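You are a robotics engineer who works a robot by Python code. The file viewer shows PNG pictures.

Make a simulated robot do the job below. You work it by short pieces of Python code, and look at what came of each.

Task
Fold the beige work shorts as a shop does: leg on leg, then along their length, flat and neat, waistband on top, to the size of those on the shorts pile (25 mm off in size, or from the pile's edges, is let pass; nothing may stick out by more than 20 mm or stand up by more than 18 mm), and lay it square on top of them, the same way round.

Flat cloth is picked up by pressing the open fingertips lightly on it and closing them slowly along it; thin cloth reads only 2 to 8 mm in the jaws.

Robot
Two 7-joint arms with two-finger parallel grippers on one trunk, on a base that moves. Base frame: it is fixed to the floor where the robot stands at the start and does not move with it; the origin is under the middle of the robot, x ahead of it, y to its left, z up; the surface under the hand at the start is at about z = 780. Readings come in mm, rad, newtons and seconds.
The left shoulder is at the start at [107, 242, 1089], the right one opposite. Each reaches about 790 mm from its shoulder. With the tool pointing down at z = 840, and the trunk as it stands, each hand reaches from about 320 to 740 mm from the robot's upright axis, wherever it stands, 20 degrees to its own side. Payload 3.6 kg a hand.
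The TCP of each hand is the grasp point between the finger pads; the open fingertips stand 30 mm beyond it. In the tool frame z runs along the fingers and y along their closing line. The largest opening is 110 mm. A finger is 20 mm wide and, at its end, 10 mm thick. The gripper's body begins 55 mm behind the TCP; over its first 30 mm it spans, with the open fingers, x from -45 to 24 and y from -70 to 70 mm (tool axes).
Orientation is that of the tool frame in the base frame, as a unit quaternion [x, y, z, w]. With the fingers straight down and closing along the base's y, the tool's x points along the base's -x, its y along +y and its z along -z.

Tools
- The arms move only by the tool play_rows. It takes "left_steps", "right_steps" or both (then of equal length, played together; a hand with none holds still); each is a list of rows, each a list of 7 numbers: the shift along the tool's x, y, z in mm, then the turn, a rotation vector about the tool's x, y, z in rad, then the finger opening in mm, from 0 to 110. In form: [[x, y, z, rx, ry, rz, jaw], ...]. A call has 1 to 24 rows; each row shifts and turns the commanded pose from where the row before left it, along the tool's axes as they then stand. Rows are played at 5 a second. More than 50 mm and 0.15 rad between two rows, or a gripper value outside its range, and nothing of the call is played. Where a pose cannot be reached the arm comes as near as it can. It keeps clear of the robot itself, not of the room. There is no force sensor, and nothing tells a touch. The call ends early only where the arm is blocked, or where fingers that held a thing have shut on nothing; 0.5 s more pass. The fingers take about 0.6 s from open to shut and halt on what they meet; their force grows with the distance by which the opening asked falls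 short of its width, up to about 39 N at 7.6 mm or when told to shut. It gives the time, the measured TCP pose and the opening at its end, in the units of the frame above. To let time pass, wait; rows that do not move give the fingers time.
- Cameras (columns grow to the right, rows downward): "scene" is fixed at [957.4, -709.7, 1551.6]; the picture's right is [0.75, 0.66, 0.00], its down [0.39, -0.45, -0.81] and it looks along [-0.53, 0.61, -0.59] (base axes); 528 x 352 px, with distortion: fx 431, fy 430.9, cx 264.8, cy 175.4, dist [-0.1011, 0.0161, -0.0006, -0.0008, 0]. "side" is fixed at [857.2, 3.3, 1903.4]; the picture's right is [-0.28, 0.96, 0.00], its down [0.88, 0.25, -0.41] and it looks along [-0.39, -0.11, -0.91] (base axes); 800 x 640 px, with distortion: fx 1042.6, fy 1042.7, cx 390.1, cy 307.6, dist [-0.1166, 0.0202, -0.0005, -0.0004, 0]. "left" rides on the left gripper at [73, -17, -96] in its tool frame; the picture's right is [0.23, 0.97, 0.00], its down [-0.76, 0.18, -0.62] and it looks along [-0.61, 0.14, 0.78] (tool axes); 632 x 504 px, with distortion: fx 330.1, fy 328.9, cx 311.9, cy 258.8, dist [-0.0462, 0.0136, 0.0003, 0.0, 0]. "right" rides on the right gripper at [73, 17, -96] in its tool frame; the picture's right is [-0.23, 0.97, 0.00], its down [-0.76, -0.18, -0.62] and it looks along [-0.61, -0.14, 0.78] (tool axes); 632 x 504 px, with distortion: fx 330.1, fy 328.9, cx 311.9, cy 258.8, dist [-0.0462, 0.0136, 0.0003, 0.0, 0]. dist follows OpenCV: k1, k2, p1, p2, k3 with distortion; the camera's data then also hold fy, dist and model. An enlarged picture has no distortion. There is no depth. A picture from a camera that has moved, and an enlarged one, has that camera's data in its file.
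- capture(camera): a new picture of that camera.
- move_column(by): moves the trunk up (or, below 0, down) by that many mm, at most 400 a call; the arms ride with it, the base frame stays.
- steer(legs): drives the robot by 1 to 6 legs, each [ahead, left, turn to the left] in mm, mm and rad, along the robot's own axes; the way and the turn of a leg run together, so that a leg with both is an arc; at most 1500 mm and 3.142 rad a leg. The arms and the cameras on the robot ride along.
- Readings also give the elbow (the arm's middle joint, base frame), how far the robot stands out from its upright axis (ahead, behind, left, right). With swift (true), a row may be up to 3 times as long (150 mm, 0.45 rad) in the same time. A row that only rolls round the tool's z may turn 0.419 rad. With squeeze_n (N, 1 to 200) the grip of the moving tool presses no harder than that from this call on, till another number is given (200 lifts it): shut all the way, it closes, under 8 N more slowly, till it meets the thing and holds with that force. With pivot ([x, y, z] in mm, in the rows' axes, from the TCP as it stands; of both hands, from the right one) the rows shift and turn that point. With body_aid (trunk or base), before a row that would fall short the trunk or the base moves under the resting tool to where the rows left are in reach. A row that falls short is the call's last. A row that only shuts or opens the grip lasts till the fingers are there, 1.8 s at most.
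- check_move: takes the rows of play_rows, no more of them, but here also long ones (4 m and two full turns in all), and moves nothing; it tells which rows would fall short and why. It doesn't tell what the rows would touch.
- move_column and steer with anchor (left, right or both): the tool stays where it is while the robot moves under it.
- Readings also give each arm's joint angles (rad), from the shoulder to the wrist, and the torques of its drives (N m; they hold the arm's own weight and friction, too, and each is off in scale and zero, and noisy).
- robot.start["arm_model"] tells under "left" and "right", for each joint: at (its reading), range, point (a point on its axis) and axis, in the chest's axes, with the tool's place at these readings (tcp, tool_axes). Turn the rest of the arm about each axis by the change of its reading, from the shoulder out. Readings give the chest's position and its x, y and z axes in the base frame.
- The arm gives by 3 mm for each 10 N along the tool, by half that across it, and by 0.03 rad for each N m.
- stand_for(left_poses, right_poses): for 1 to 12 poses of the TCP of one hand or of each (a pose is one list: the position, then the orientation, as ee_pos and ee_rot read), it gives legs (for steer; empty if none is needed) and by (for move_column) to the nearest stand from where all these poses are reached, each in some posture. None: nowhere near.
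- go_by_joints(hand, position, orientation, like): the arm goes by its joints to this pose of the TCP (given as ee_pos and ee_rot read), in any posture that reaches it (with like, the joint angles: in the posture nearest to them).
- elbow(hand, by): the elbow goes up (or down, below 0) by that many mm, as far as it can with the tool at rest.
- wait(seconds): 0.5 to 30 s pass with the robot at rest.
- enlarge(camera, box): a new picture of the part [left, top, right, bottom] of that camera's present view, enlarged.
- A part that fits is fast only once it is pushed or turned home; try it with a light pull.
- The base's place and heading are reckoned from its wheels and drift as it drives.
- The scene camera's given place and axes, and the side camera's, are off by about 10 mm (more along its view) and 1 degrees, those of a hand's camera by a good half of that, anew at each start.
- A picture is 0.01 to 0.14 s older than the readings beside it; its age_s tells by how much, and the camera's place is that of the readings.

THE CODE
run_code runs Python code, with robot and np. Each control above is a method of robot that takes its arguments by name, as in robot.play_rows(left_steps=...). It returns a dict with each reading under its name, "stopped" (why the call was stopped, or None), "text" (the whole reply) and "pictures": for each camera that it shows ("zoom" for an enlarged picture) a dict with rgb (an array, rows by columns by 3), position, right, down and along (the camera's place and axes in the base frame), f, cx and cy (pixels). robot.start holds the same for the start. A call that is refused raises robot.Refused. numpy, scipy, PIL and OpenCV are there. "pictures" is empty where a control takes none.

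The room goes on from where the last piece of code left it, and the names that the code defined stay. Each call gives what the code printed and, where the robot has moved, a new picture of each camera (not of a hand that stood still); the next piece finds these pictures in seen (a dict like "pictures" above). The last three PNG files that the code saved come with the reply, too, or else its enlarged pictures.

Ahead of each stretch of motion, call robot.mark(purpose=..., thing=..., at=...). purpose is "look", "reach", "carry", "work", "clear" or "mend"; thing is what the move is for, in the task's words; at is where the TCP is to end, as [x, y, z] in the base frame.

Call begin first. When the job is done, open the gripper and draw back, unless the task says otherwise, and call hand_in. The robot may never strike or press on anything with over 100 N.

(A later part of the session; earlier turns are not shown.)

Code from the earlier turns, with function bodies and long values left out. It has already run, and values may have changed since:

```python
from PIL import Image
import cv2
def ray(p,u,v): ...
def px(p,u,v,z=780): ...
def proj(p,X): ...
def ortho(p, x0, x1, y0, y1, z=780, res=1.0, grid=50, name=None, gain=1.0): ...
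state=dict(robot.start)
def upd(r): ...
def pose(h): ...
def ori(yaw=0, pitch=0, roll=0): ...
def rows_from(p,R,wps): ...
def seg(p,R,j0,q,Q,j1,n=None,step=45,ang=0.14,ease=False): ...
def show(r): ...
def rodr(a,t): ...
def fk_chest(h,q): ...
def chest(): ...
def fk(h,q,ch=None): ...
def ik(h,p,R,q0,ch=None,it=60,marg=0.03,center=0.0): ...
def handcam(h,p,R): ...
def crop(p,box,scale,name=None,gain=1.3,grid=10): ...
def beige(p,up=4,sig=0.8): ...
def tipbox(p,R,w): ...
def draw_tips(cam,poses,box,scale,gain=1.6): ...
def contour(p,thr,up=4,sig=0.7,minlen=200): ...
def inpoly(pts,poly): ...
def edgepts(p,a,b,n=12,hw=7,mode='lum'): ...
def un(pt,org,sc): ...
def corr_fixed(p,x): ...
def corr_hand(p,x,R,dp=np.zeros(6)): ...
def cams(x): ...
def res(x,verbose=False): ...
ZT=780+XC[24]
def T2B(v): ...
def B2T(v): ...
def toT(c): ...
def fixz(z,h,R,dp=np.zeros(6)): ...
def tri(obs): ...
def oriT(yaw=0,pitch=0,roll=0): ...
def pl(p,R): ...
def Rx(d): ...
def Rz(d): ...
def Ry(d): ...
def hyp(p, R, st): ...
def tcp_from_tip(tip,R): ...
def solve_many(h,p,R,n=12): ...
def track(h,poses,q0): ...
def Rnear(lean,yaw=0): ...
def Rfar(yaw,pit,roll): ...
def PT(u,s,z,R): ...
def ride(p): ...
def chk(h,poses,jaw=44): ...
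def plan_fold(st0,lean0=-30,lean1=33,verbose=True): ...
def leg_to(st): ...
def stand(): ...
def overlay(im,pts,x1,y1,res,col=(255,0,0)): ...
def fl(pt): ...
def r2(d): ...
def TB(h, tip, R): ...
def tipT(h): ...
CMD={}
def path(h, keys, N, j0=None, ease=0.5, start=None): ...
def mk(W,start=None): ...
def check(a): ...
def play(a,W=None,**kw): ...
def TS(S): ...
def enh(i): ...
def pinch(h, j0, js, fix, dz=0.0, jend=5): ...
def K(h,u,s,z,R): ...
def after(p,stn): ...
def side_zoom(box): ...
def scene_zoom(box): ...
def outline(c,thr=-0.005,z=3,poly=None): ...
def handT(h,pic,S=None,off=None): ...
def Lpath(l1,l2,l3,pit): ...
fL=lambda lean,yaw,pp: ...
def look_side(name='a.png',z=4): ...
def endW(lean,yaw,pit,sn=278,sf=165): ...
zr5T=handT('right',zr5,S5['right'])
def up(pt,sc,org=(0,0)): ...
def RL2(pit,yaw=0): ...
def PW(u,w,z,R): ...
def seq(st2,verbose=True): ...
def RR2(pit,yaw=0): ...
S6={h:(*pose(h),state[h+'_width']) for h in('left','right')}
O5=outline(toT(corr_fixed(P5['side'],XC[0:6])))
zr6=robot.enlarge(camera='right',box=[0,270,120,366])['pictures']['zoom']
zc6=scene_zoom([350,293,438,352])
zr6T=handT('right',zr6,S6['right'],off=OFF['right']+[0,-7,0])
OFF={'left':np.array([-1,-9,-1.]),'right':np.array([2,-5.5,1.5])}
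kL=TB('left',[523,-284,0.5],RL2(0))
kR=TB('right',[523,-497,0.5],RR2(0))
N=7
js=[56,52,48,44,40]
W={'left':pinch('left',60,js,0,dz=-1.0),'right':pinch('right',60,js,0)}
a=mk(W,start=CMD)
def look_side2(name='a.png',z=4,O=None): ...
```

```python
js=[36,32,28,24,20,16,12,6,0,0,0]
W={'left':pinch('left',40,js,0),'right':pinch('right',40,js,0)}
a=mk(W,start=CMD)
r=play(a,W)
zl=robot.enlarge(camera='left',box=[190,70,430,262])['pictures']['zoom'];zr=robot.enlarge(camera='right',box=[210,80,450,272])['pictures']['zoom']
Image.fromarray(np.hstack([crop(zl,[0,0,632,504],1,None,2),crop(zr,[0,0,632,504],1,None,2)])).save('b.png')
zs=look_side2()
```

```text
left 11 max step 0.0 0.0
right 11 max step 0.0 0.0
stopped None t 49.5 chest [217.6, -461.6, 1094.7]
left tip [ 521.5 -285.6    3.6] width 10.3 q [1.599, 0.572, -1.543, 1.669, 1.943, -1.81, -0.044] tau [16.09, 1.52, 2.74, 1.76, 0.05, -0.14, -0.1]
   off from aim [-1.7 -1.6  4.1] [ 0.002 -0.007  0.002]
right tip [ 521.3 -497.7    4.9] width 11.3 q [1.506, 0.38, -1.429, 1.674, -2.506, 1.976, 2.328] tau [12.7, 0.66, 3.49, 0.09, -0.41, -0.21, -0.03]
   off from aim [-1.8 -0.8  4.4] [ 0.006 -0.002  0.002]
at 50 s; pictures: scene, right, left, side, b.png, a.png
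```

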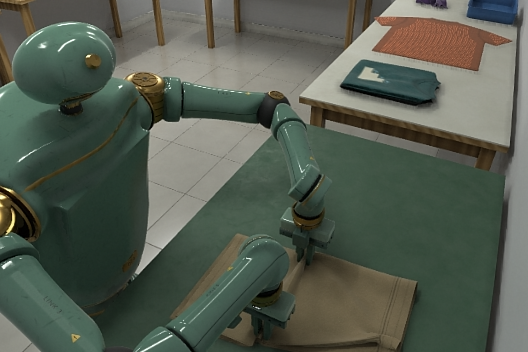

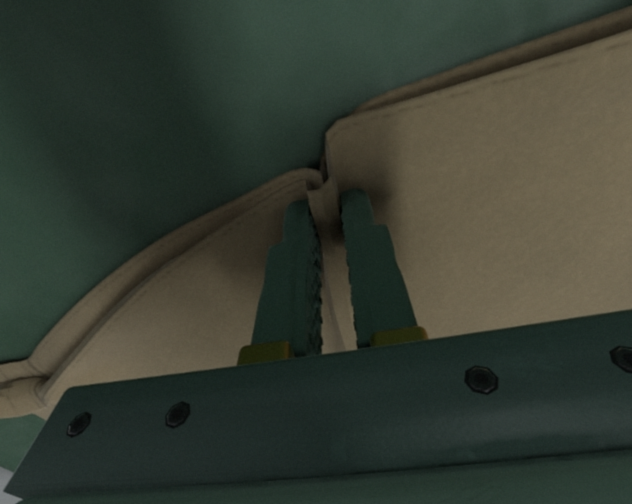

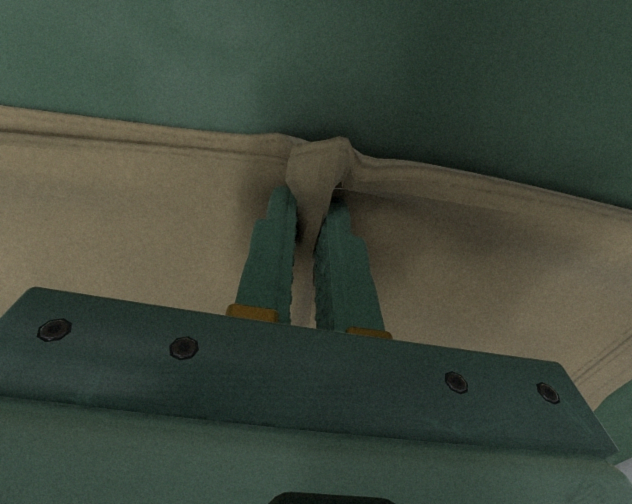

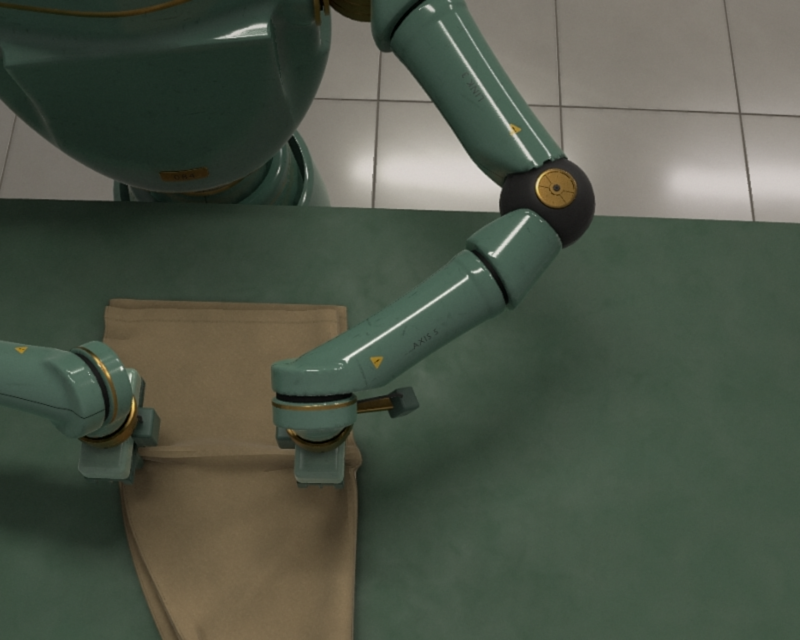

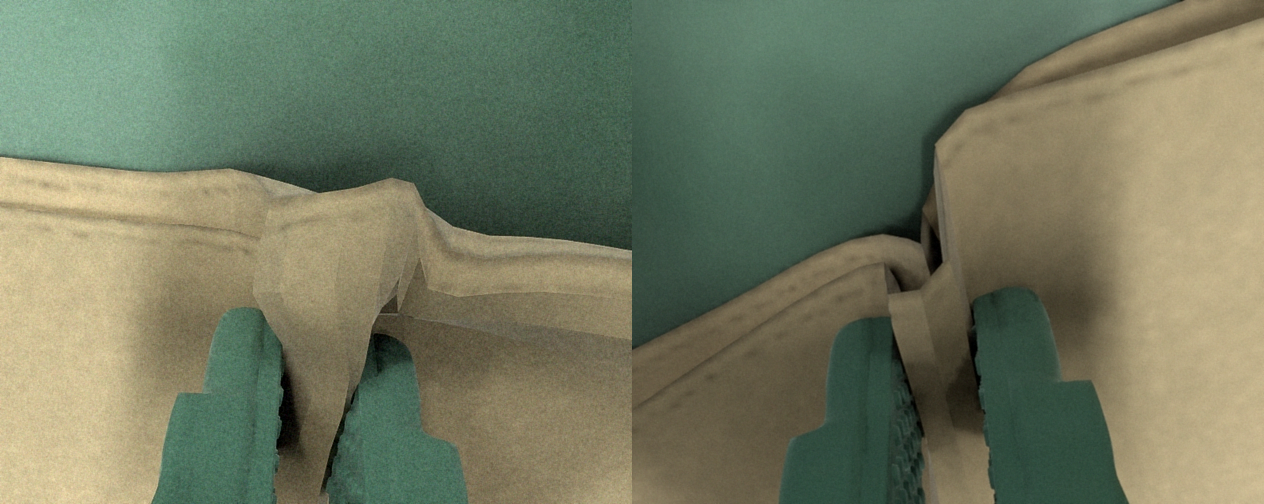

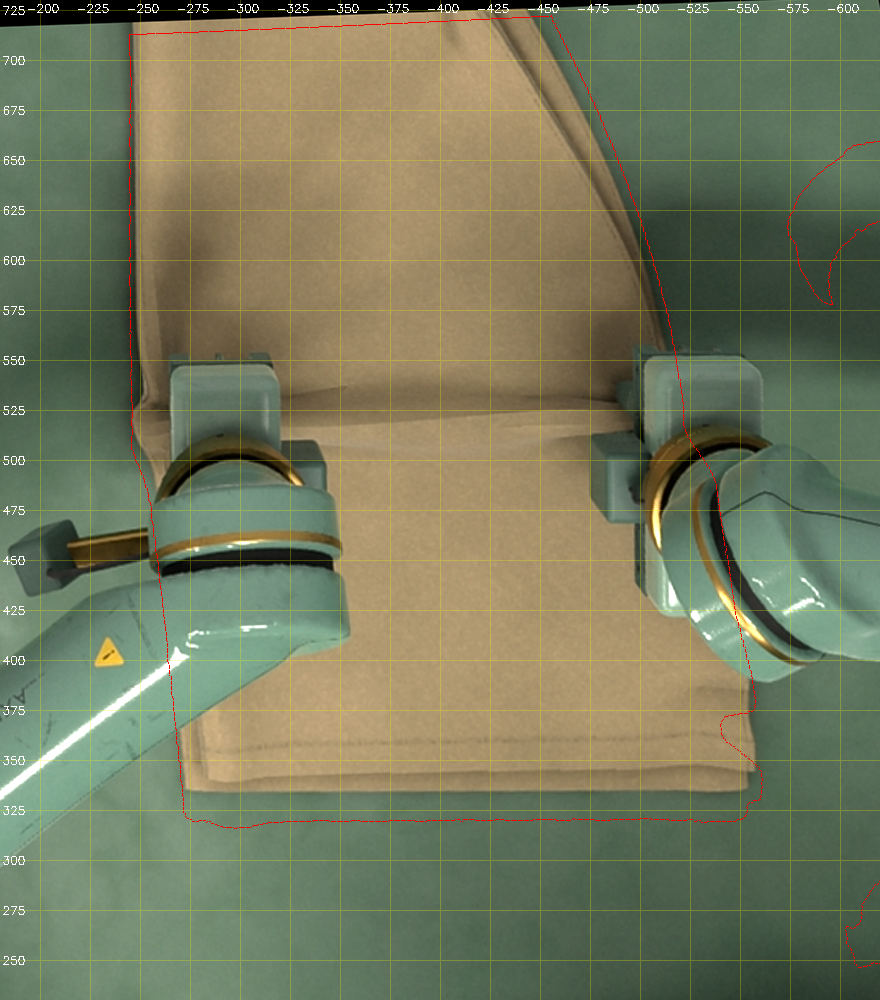

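```python
zc=scene_zoom([340,264,472,352])
for n,uv in[]: pass
ortho(zc,660,830,-440,-220,z=ZT+7,res=0.3,gain=1.7,grid=10,name='b.png')
N=7
W={'left':path('left',[(1,*TB('left',[523,-284,95],RL2(0)),0)],N,ease=0.6,start=CMD['left']),'right':path('right',[(1,*TB('right',[523,-497,95],RR2(0)),0)],N,ease=0.6,start=CMD['right'])}
a=mk(W,start=CMD)
if check(a):
    robot.mark(purpose='work',thing='beige work shorts (fold along their length)',at=[float(v) for v in W['left'][-1][0]])
    r=play(a,W)
    zs=look_side2()
```

```text
left 7 max step 18.2 0.0
right 7 max step 18.0 0.0
every row is in reach
stopped None t 51.4 chest [218.9, -461.0, 1094.3]
left tip [ 522.8 -284.9   96.3] width 7.4 q [1.812, 0.583, -1.539, 1.705, 2.206, -1.958, 0.049] tau [21.55, 0.18, 4.76, 1.1, 0.01, -0.3, -0.2]
   off from aim [-0.2 -1.1  1.3] [0.006 0.001 0.003]
right tip [ 522.6 -498.4   95.1] width 11.0 q [1.695, 0.382, -1.388, 1.709, -2.407, 2.136, 2.283] tau [16.53, -0.71, 6.51, -0.14, -0.05, -0.06, -0.12]
   off from aim [-0.5 -1.4  0.1] [-0.001 -0.002  0.002]
at 52 s; pictures: scene, right, left, side, b.png, a.png
```

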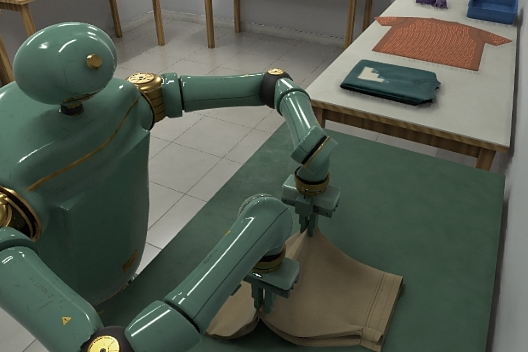

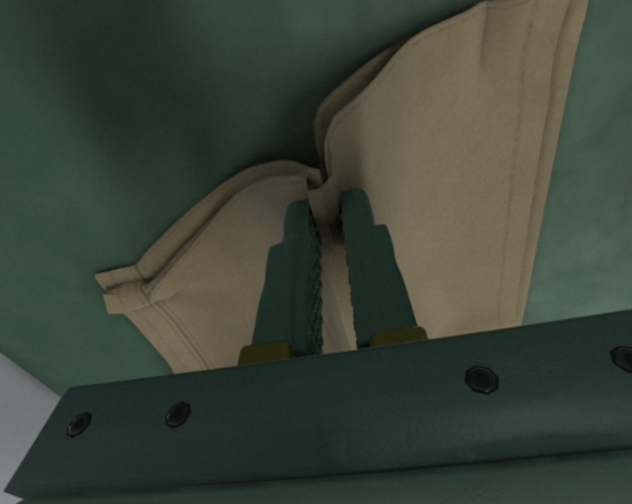

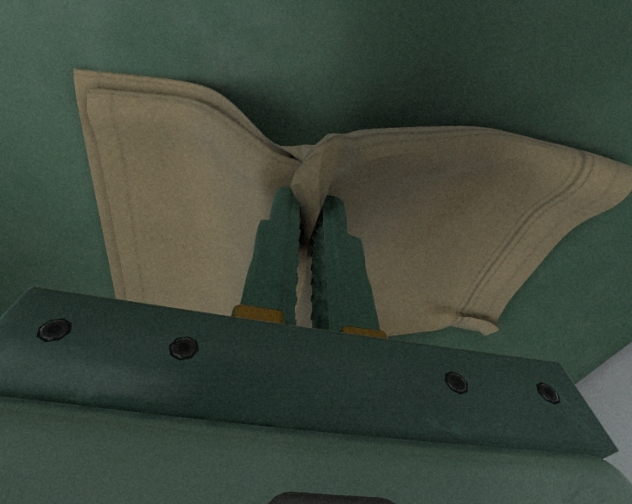

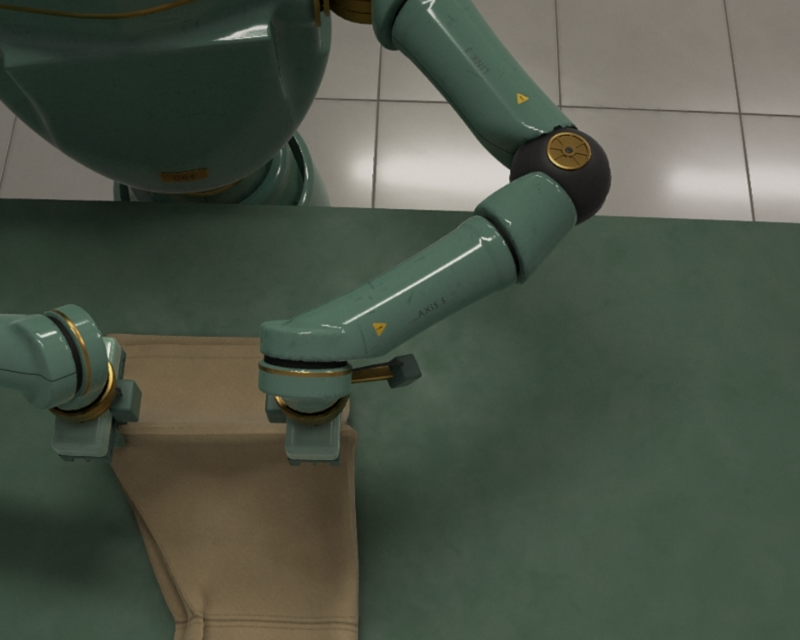

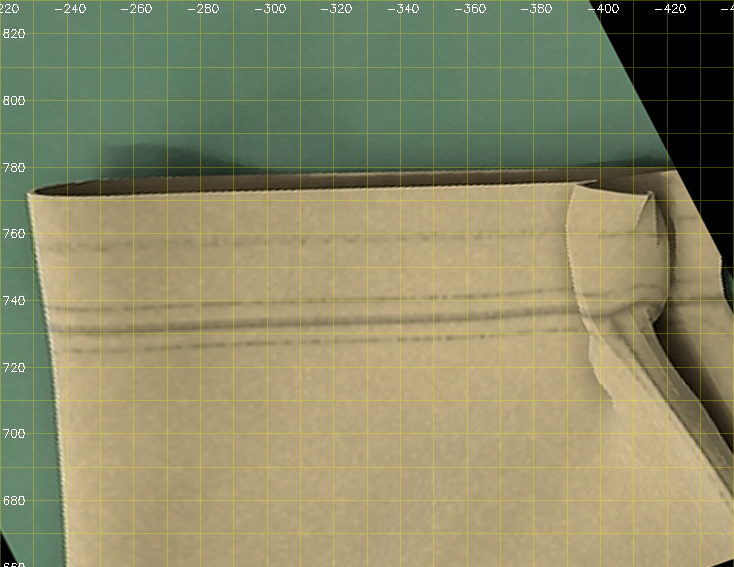

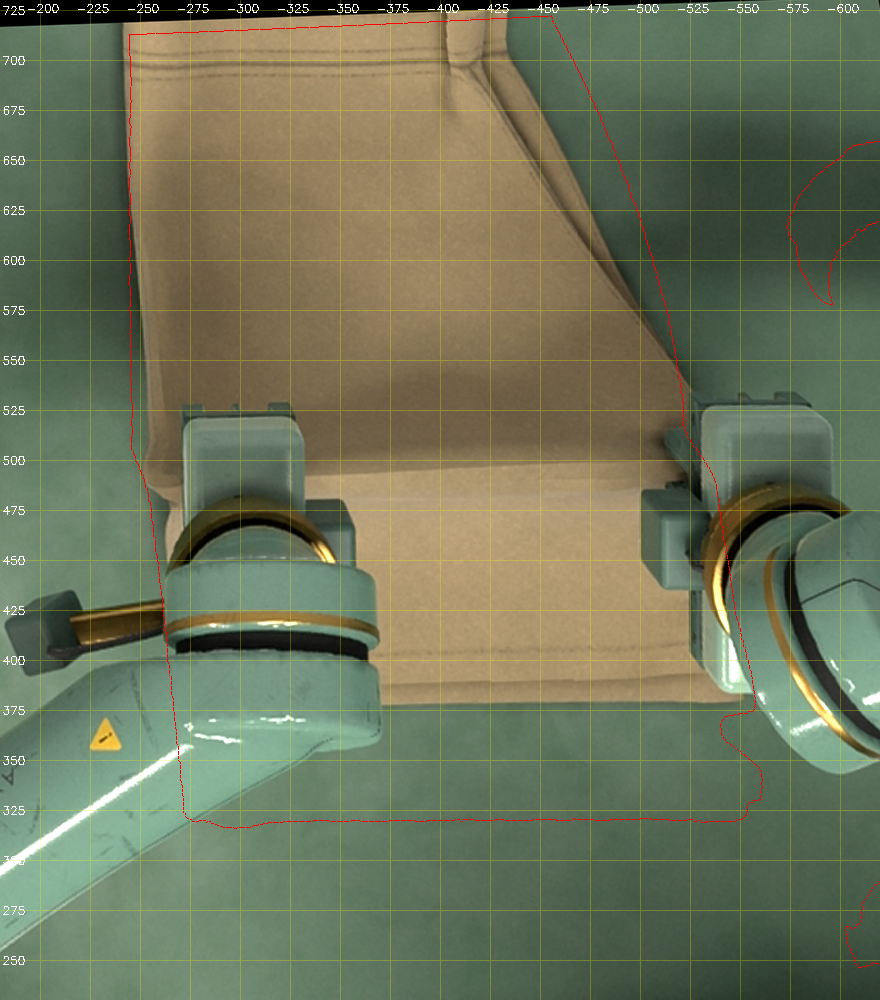

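```python
N=12
W={h:path(h,[(0.6,*TB(h,[524,w,225],Rf(5)),0),(1,*TB(h,[540,w,310],Rf(22)),0)],N,ease=0.5,start=CMD[h]) for h,w,Rf in(('left',-284,RL2),('right',-497,RR2))}
a=mk(W,start=CMD)
if check(a):
    robot.mark(purpose='work',thing='beige work shorts (fold along their length)',at=[float(v) for v in W['left'][-1][0]])
    r=play(a,W)
```

```text
left 12 max step 22.8 0.071
right 12 max step 22.8 0.071
every row is in reach
stopped None t 54.9 chest [218.8, -461.0, 1094.3]
left tip [ 538.7 -285.1  310.4] width 7.0 q [2.224, 0.621, -1.426, 1.763, 2.344, -2.065, 0.143] tau [18.63, -0.81, 4.57, -0.92, -0.34, -0.25, -0.11]
   off from aim [-1.2 -1.1  0.5] [-0.001  0.004  0.001]
right tip [ 539.7 -498.   310.3] width 11.0 q [2.203, 0.358, -1.36, 1.71, -2.396, 2.316, 2.208] tau [15.28, 1.32, 6.26, -3.03, -0.44, -0.32, -0.03]
   off from aim [-0.3 -1.1  0.3] [0.002 0.001 0.001]
at 55 s; pictures: scene, right, left, side
```

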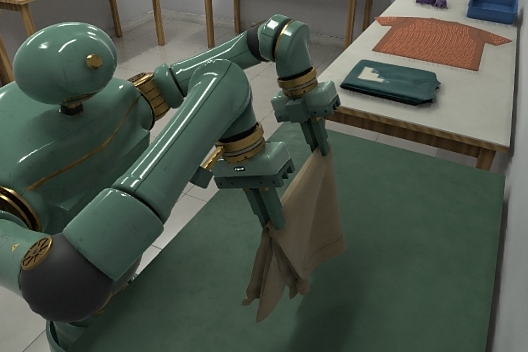

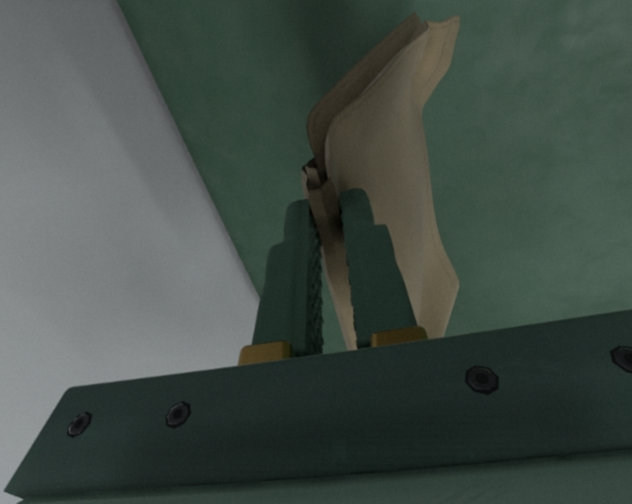

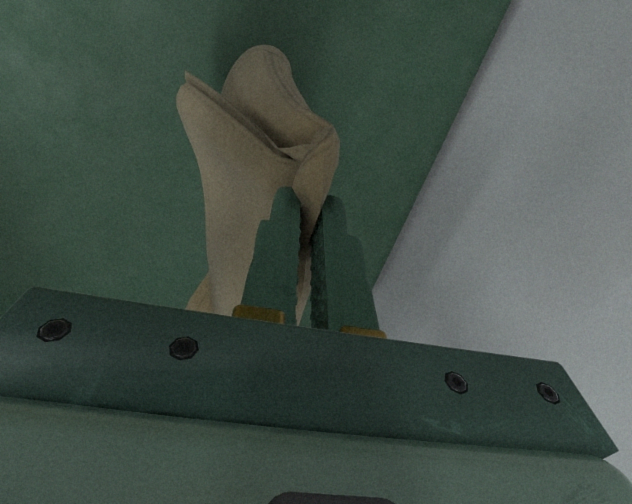

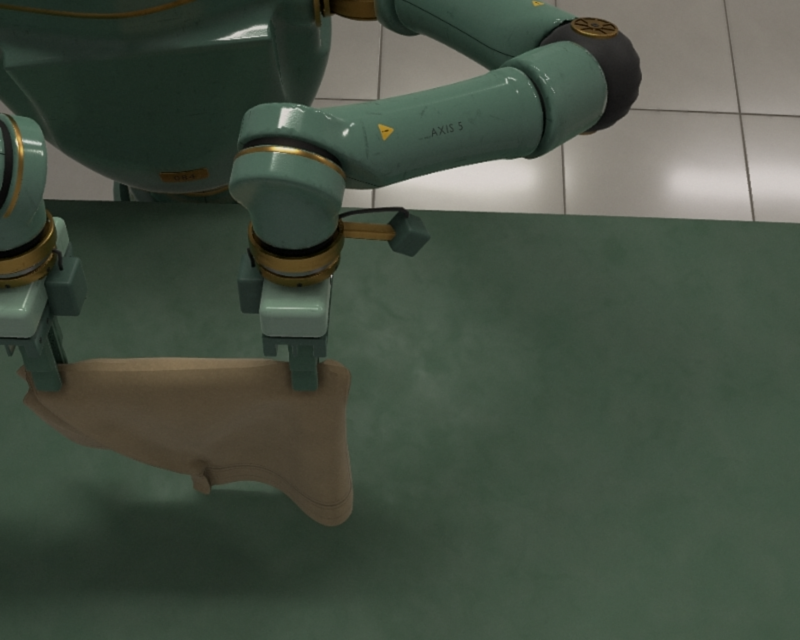

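```python
P7=dict(seen);S7={h:(*pose(h),state[h+'_width']) for h in('left','right')}
zc7=scene_zoom([200,140,470,330]);crop(zc7,[0,0,528,352],2.2,'a.png',2.0)
zl7=robot.enlarge(camera='left',box=[100,20,480,323])['pictures']['zoom'];crop(zl7,[0,0,632,504],1.7,'b.png',2.4)
zr7=robot.enlarge(camera='right',box=[150,0,590,351])['pictures']['zoom'];crop(zr7,[0,0,632,504],1.7,'c.png',2.4)
zl7T=handT('left',zl7,S7['left']);zr7T=handT('right',zr7,S7['right']);zs7=side_zoom([0,330,380,634])
```

```text
at 59 s; pictures: a.png, b.png, c.png
```

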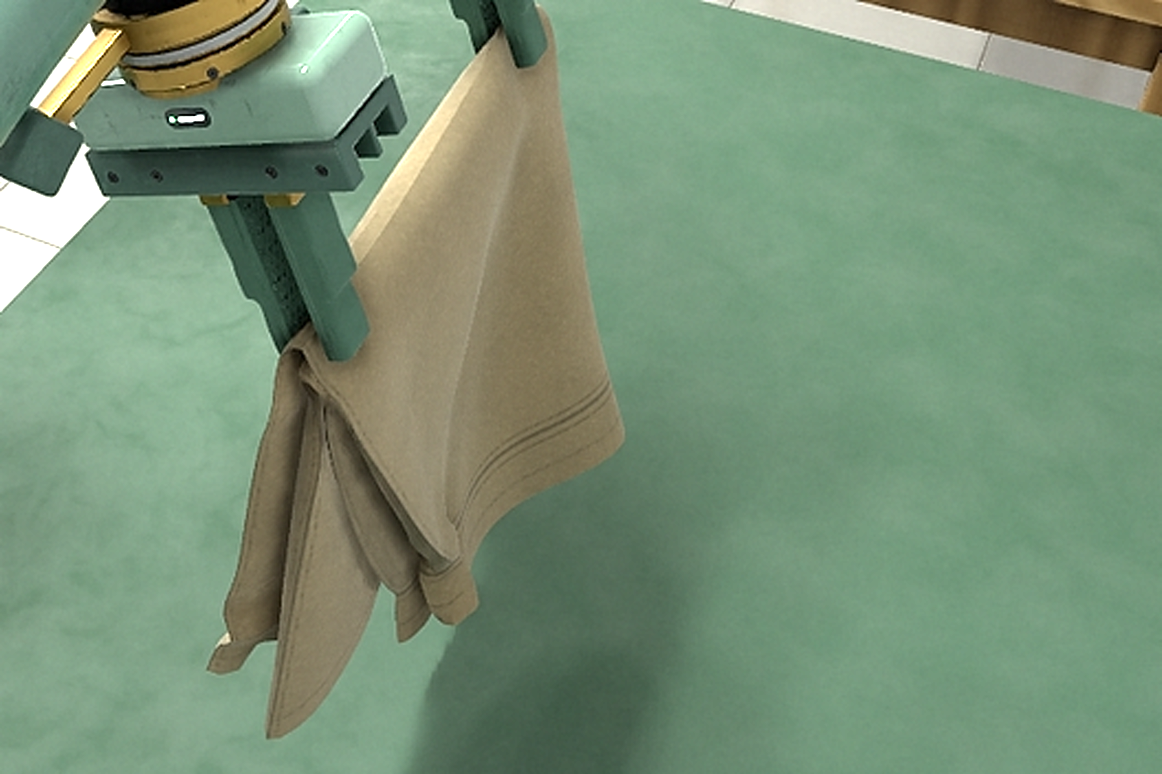

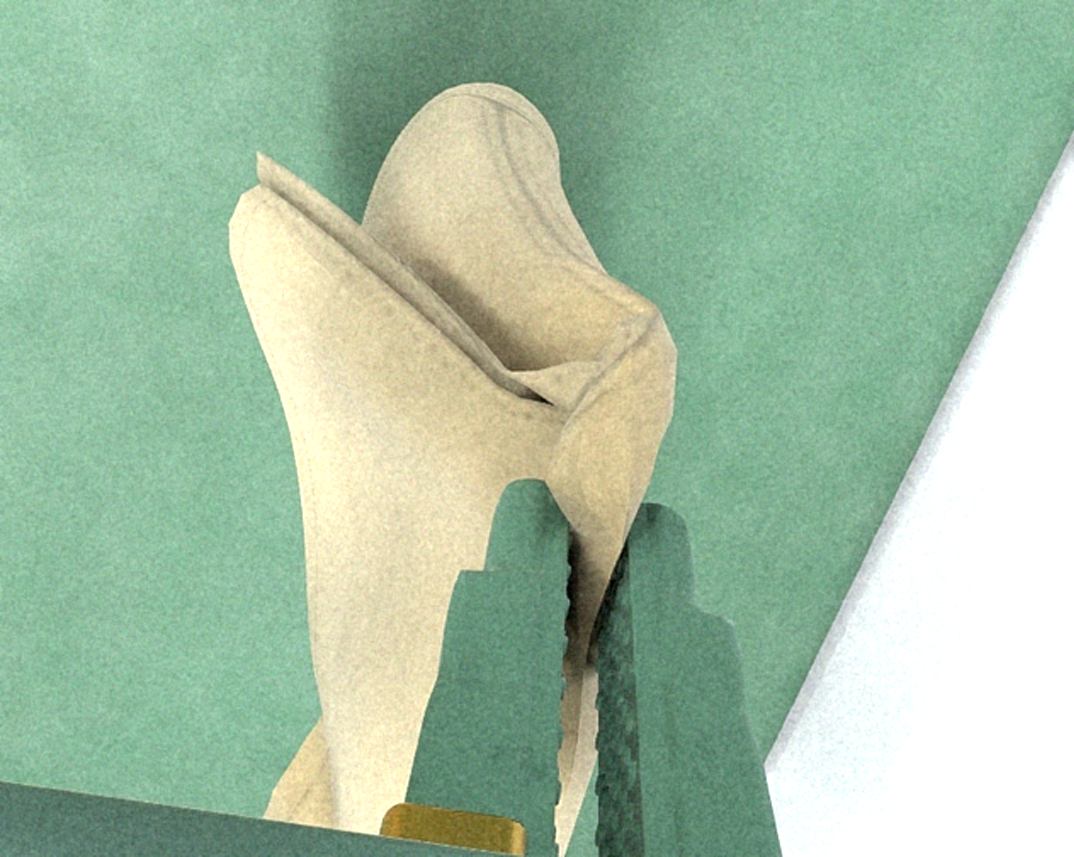

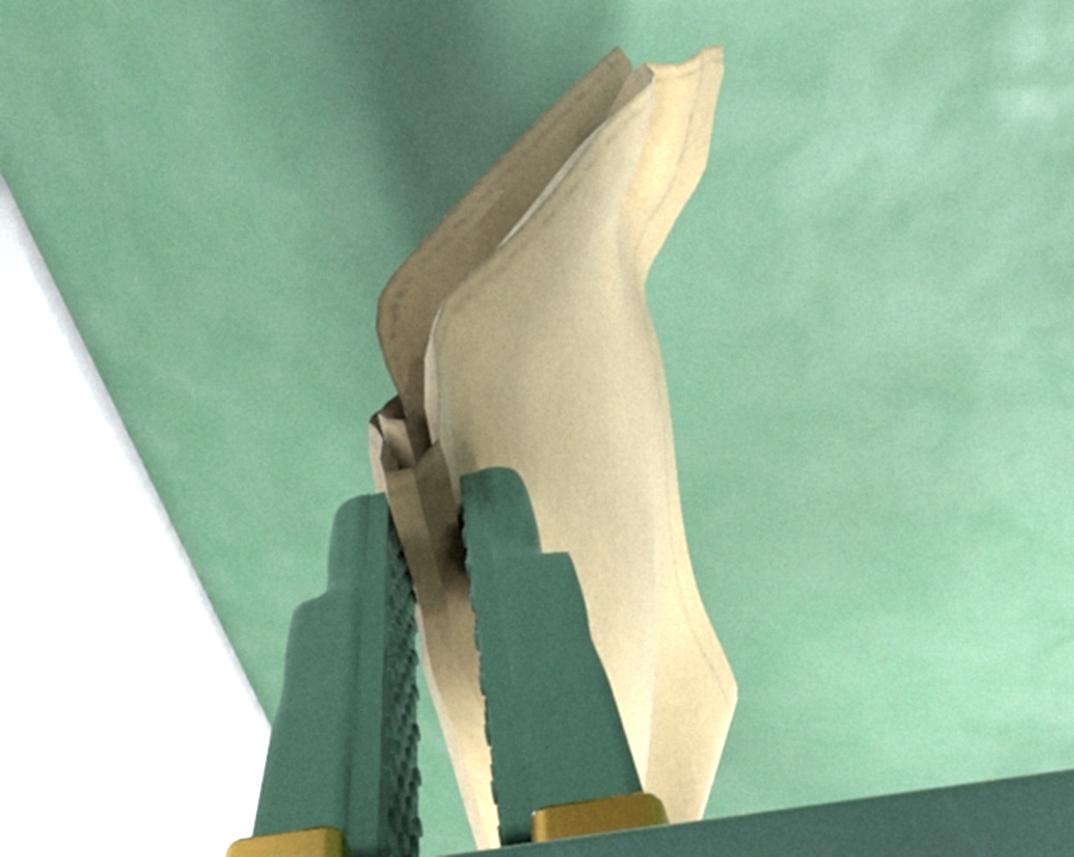

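```python
zc7=scene_zoom([200,140,470,330]);zl7=robot.enlarge(camera='left',box=[100,20,480,323])['pictures']['zoom'];zr7=robot.enlarge(camera='right',box=[150,0,590,351])['pictures']['zoom']
zl7T=handT('left',zl7,S7['left']);zr7T=handT('right',zr7,S7['right'])
crop(zc7,[0,0,528,352],2.2,'a.png',2.0)
for n,obs in[('inner leg, right corner',[(zc7,up((268,738),2.2)),(zr7T,up((618,47),1.7))]),('outer leg, right corner',[(zc7,up((207,668),2.2)),(zr7T,up((722,47),1.7))]),
  ('waist left',[(zc7,up((623,440),2.2)),(zl7T,up((480,85),1.7))]),('leg left',[(zr7T,up((737,690),1.7)),(zl7T,up((240,200),1.7))])]:
    X,e=tri(obs);print(n,(X-[0,0,ZT]).round(1),e)
print(tipT('left'),tipT('right'),robot.capture(camera='side')['t'])
```

```text
inner leg, right corner [ 541.  -546.1  114. ] [np.float64(3.0), np.float64(6.7)]
outer leg, right corner [ 509.2 -542.2  138.8] [np.float64(3.0), np.float64(7.8)]
waist left [ 600.8 -252.8   49.1] [np.float64(9.8), np.float64(19.3)]
leg left [ 499.3 -288.   125.8] [np.float64(3.7), np.float64(6.4)]
Traceback (most recent call last):
  File "code55", line 8, in <module>
    print(tipT('left'),tipT('right'),robot.capture(camera='side')['t'])
                                     ~~~~~~~~~~~~~~~~~~~~~~~~~~~~^^^^^
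KeyError: 't'
at 59 s; pictures: a.png
```

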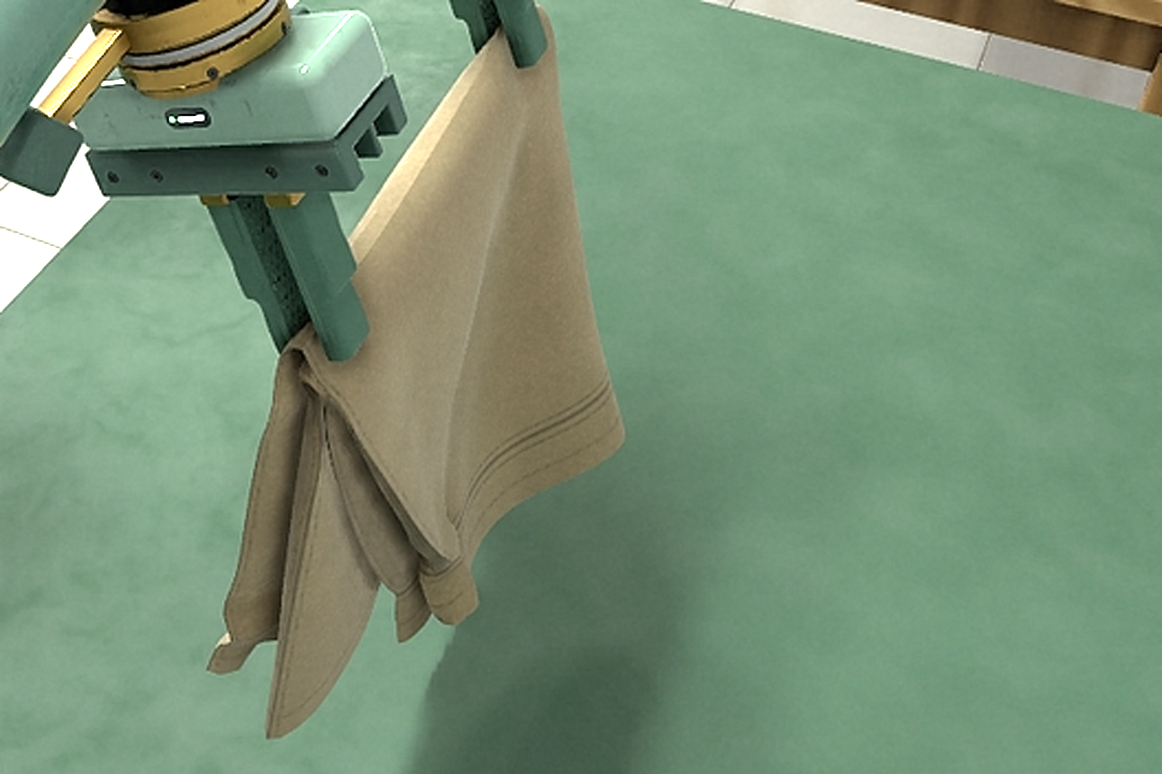

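```python
st=stand();stn=(0,-783,-6)
for h in('left','right'): print(h,after(tipT(h),stn).round(),'elbow',after(B2T(state[h+'_elbow']),stn).round())
leg=leg_to(stn);print(leg)
robot.mark(purpose='carry',thing='beige work shorts (to the shorts pile)',at=[float(v) for v in T2B(after(B2T(pose('left')[0]),stn))])
r=upd(robot.steer(legs=[leg]));print(r['stopped'],r['t'],stand(),tipT('left').round(1),tipT('right').round(1),r['left_width'],r['right_width'])
```

```text
left [ 563. -690.  310.] elbow [ 389. -421. 1201.]
right [ 512. -897.  310.] elbow [  346. -1144.  1210.]
[-19.940042112646267, -270.9390106272299, -0.24589395656902427]
None 60.7 [  -1.  -791.2   -5.3] [ 563.5 -686.9  310.3] [ 514.7 -895.4  310.2] 6.7 11.0
at 61 s; pictures: scene, right, left, side
```

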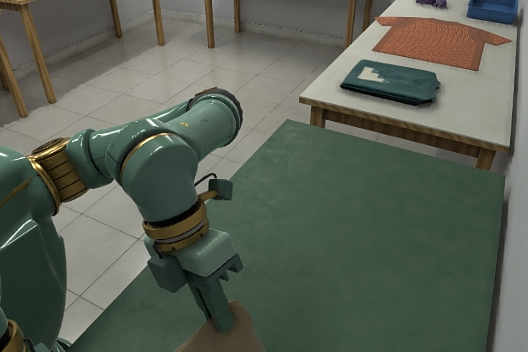

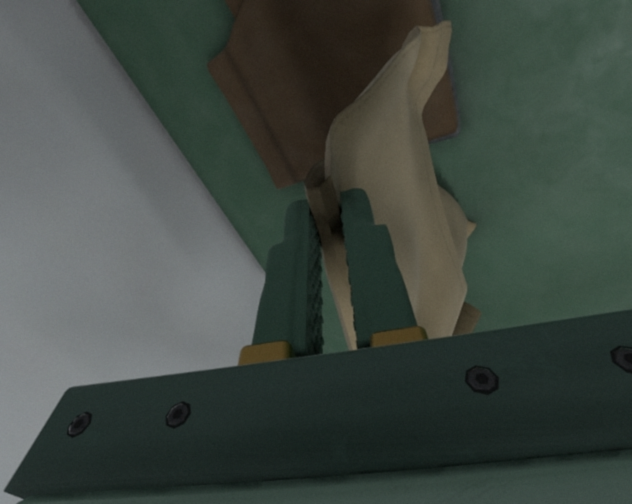

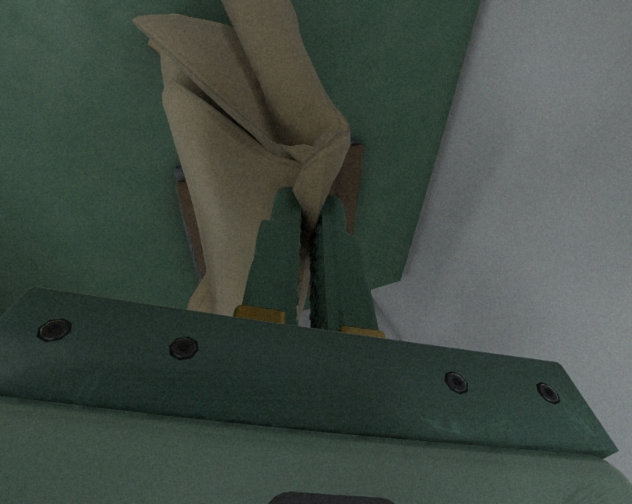

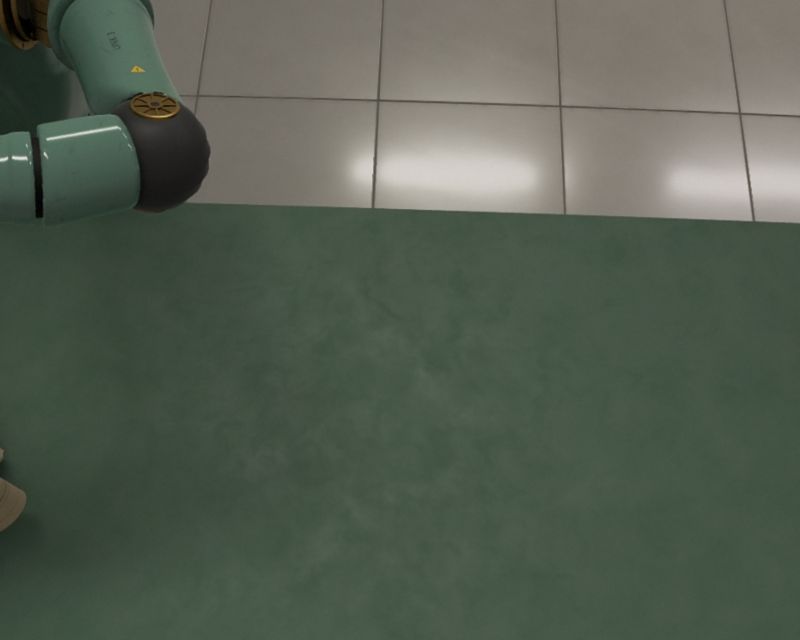

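```python
S8={h:(*pose(h),state[h+'_width']) for h in('left','right')}
pr=robot.capture(camera='right')['pictures']['right'];pl_=robot.capture(camera='left')['pictures']['left']
r8=handT('right',pr);l8=handT('left',pl_)
PILE=np.array([[767,-801,25],[768,-990,26],[727,-993,27],[502,-1076,28],[503,-806,30],[767,-801,25]],float)
def polyT(im,pts,x1,y1,res,col=(255,0,0)):
    cv2.polylines(im,[np.round(np.stack([(y1-pts[:,1])/res,(x1-pts[:,0])/res],-1)).astype(np.int32)],False,col,1);return im
i1=polyT(ortho(r8,440,960,-1200,-720,z=ZT+27,res=0.8,gain=2.2,grid=50),PILE,960,-720,0.8)
i2=polyT(ortho(l8,440,960,-1200,-720,z=ZT+27,res=0.8,gain=2.2,grid=50),PILE,960,-720,0.8)
Image.fromarray(np.hstack([i2,i1])).save('a.png')
Image.fromarray(np.hstack([crop(pl_,[0,0,632,504],1,None,2),crop(pr,[0,0,632,504],1,None,2)])).save('b.png')
```

```text
at 64 s; pictures: a.png, b.png
```

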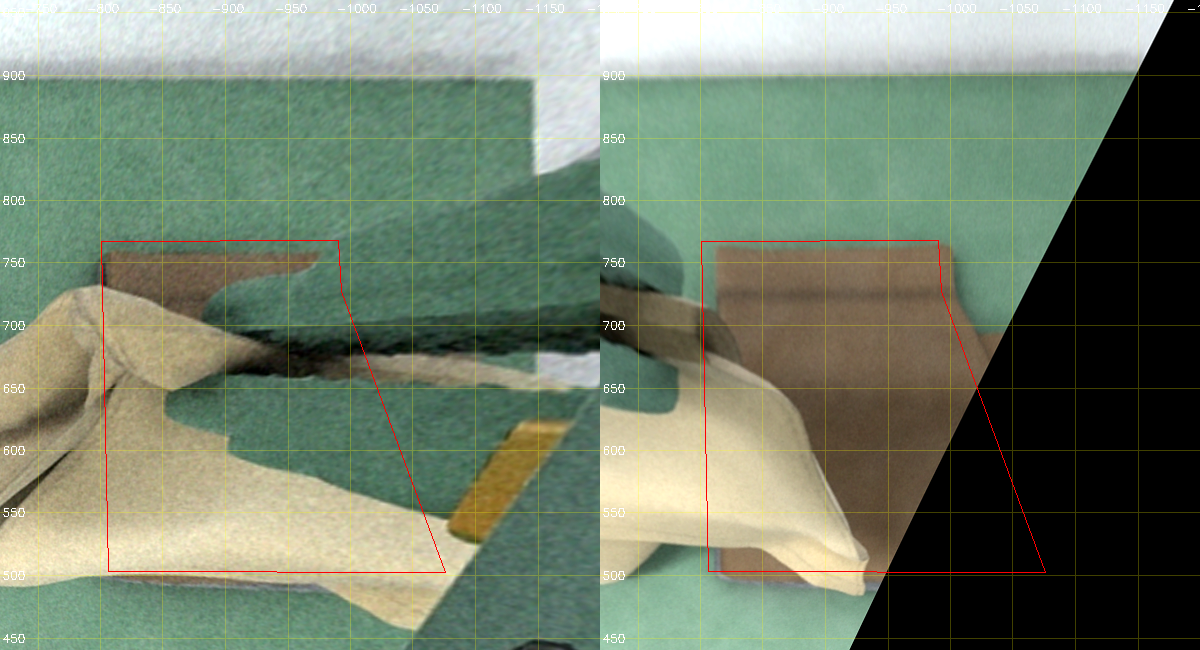

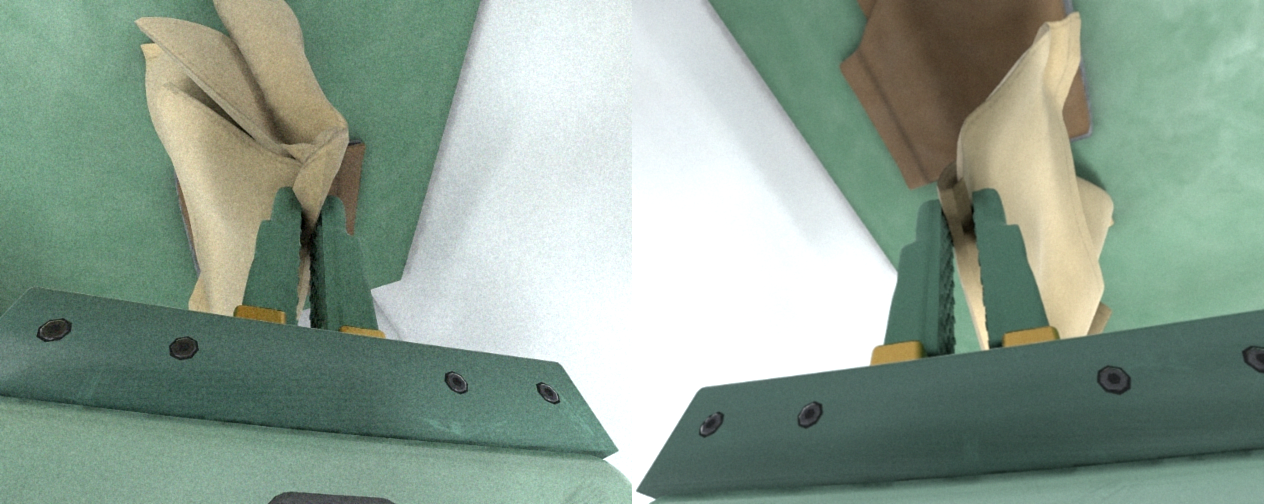

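```python
pr2=robot.capture(camera='right')['pictures']['right'];pl2=robot.capture(camera='left')['pictures']['left']
top=np.hstack([crop(P7['left'],[0,0,632,400],1,None,2),crop(P7['right'],[0,0,632,400],1,None,2)])
bot=np.hstack([crop(pl2,[0,0,632,400],1,None,2),crop(pr2,[0,0,632,400],1,None,2)])
Image.fromarray(np.vstack([top,bot])).save('a.png')
zl=robot.enlarge(camera='left',box=[100,0,400,240])['pictures']['zoom'];crop(zl,[0,0,632,504],1.7,'b.png',2.2)
zr=robot.enlarge(camera='right',box=[200,0,640-8,345])['pictures']['zoom'];crop(zr,[0,0,632,504],1.7,'c.png',2.2);
```

```text
at 64 s; pictures: a.png, b.png, c.png
```

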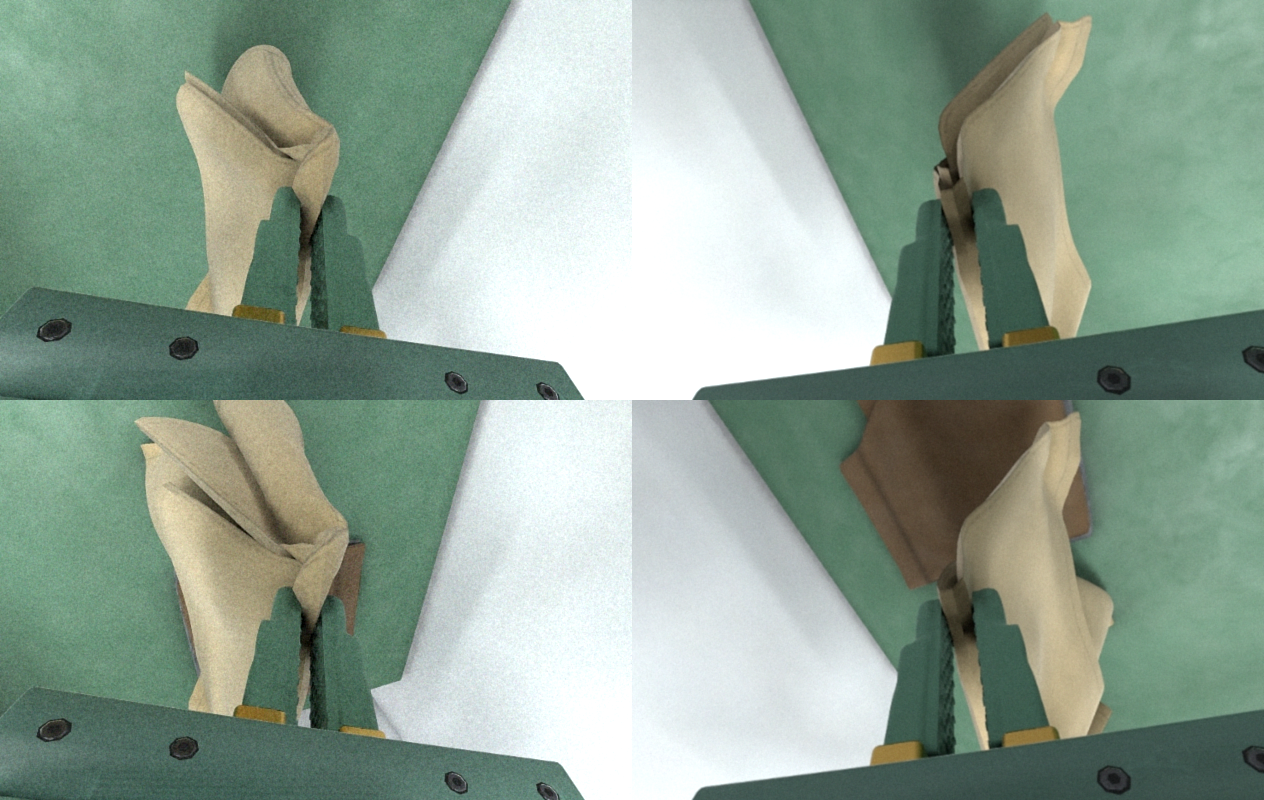

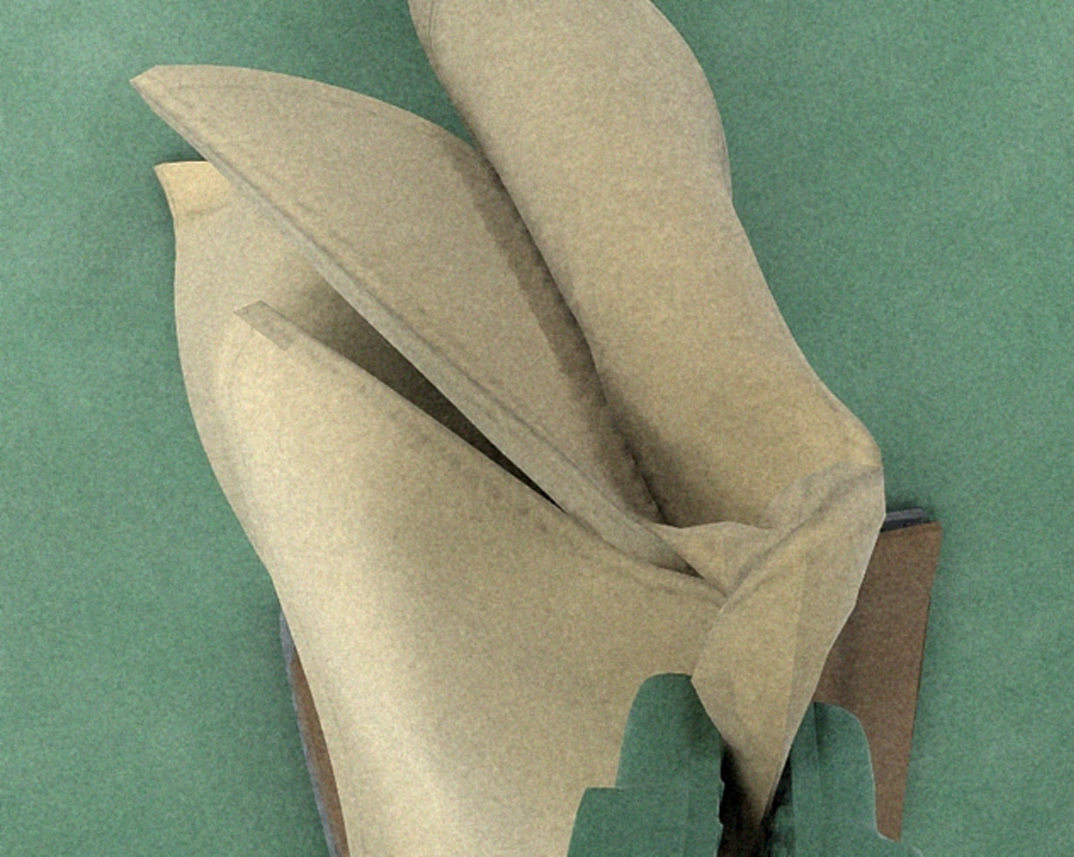

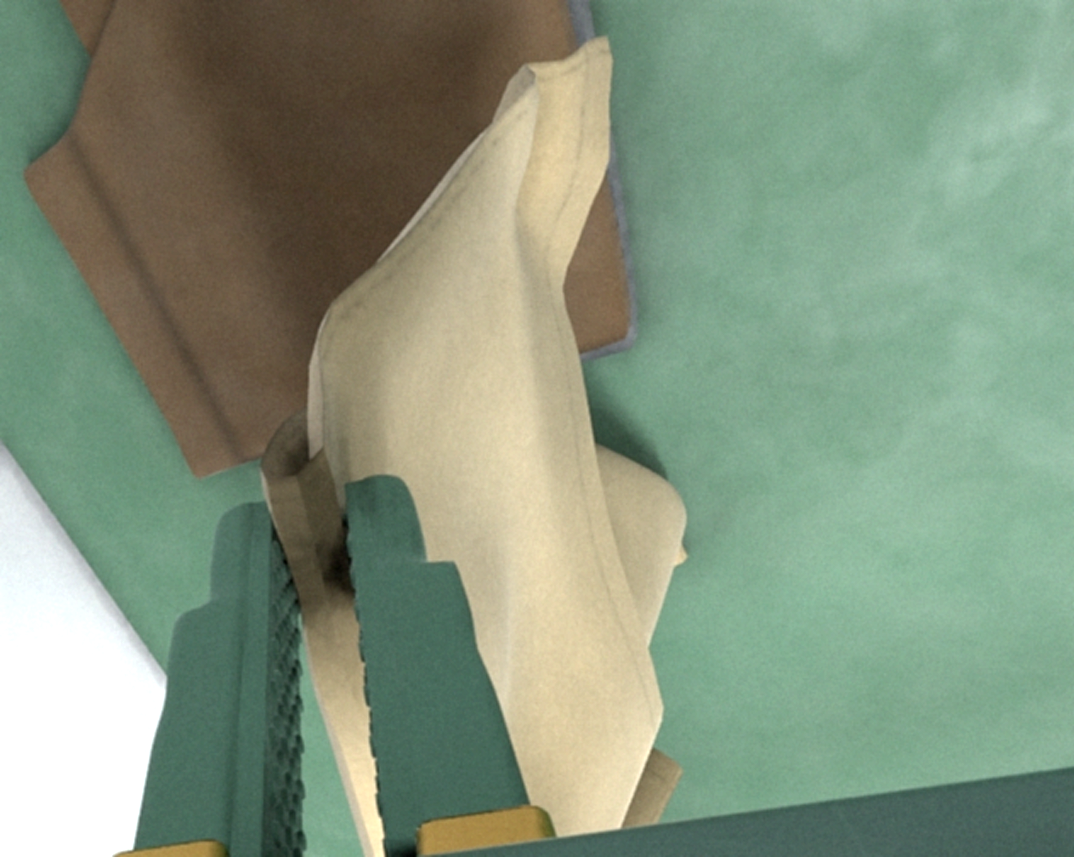

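```python
zl8=robot.enlarge(camera='left',box=[100,0,400,240])['pictures']['zoom'];zr8=robot.enlarge(camera='right',box=[200,0,632,345])['pictures']['zoom']
zl8T=handT('left',zl8);zr8T=handT('right',zr8)
zs8=side_zoom([0,400,200,560]);zc8=scene_zoom([140,250,293,352])
Image.fromarray(np.vstack([crop(zs8,[0,0,800,640],1,None,2.2),crop(zc8,[0,0,528,352],1.515,None,2.2)[:,:800]])).save('a.png')
for n,obs in[('inner leg outer corner?',[(zl8T,up((155,163),1.7)),(zr8T,up((683,558),1.7))]),('inner leg inseam corner',[(zl8T,up((130,77),1.7)),(zr8T,up((682,770),1.7))]),('outer leg inseam corner',[(zl8T,up((235,312),1.7)),(zr8T,up((662,715),1.7))])]:
    X,e=tri(obs);print(n,(X-[0,0,ZT]).round(1),e)
print(tipT('left'),tipT('right'))
zr=robot.enlarge(camera='right',box=[270,140,390,236])['pictures']['zoom'];crop(zr,[0,0,632,504],1.5,'b.png',2.6)
zr=robot.enlarge(camera='right',box=[400,160,520,345])['pictures']['zoom'];crop(zr,[0,0,632,504],1.5,'c.png',2.2);
```

```text
inner leg outer corner? [ 501.5 -672.1   -1.1] [np.float64(2.5), np.float64(1.3)]
inner leg inseam corner [ 506.3 -636.9  128.1] [np.float64(1.4), np.float64(0.5)]
outer leg inseam corner [ 510.5 -677.3  130.4] [np.float64(9.7), np.float64(4.5)]
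[ 563.459 -686.925  310.294] [ 514.666 -895.397  310.248]
at 64 s; pictures: a.png, b.png, c.png
```

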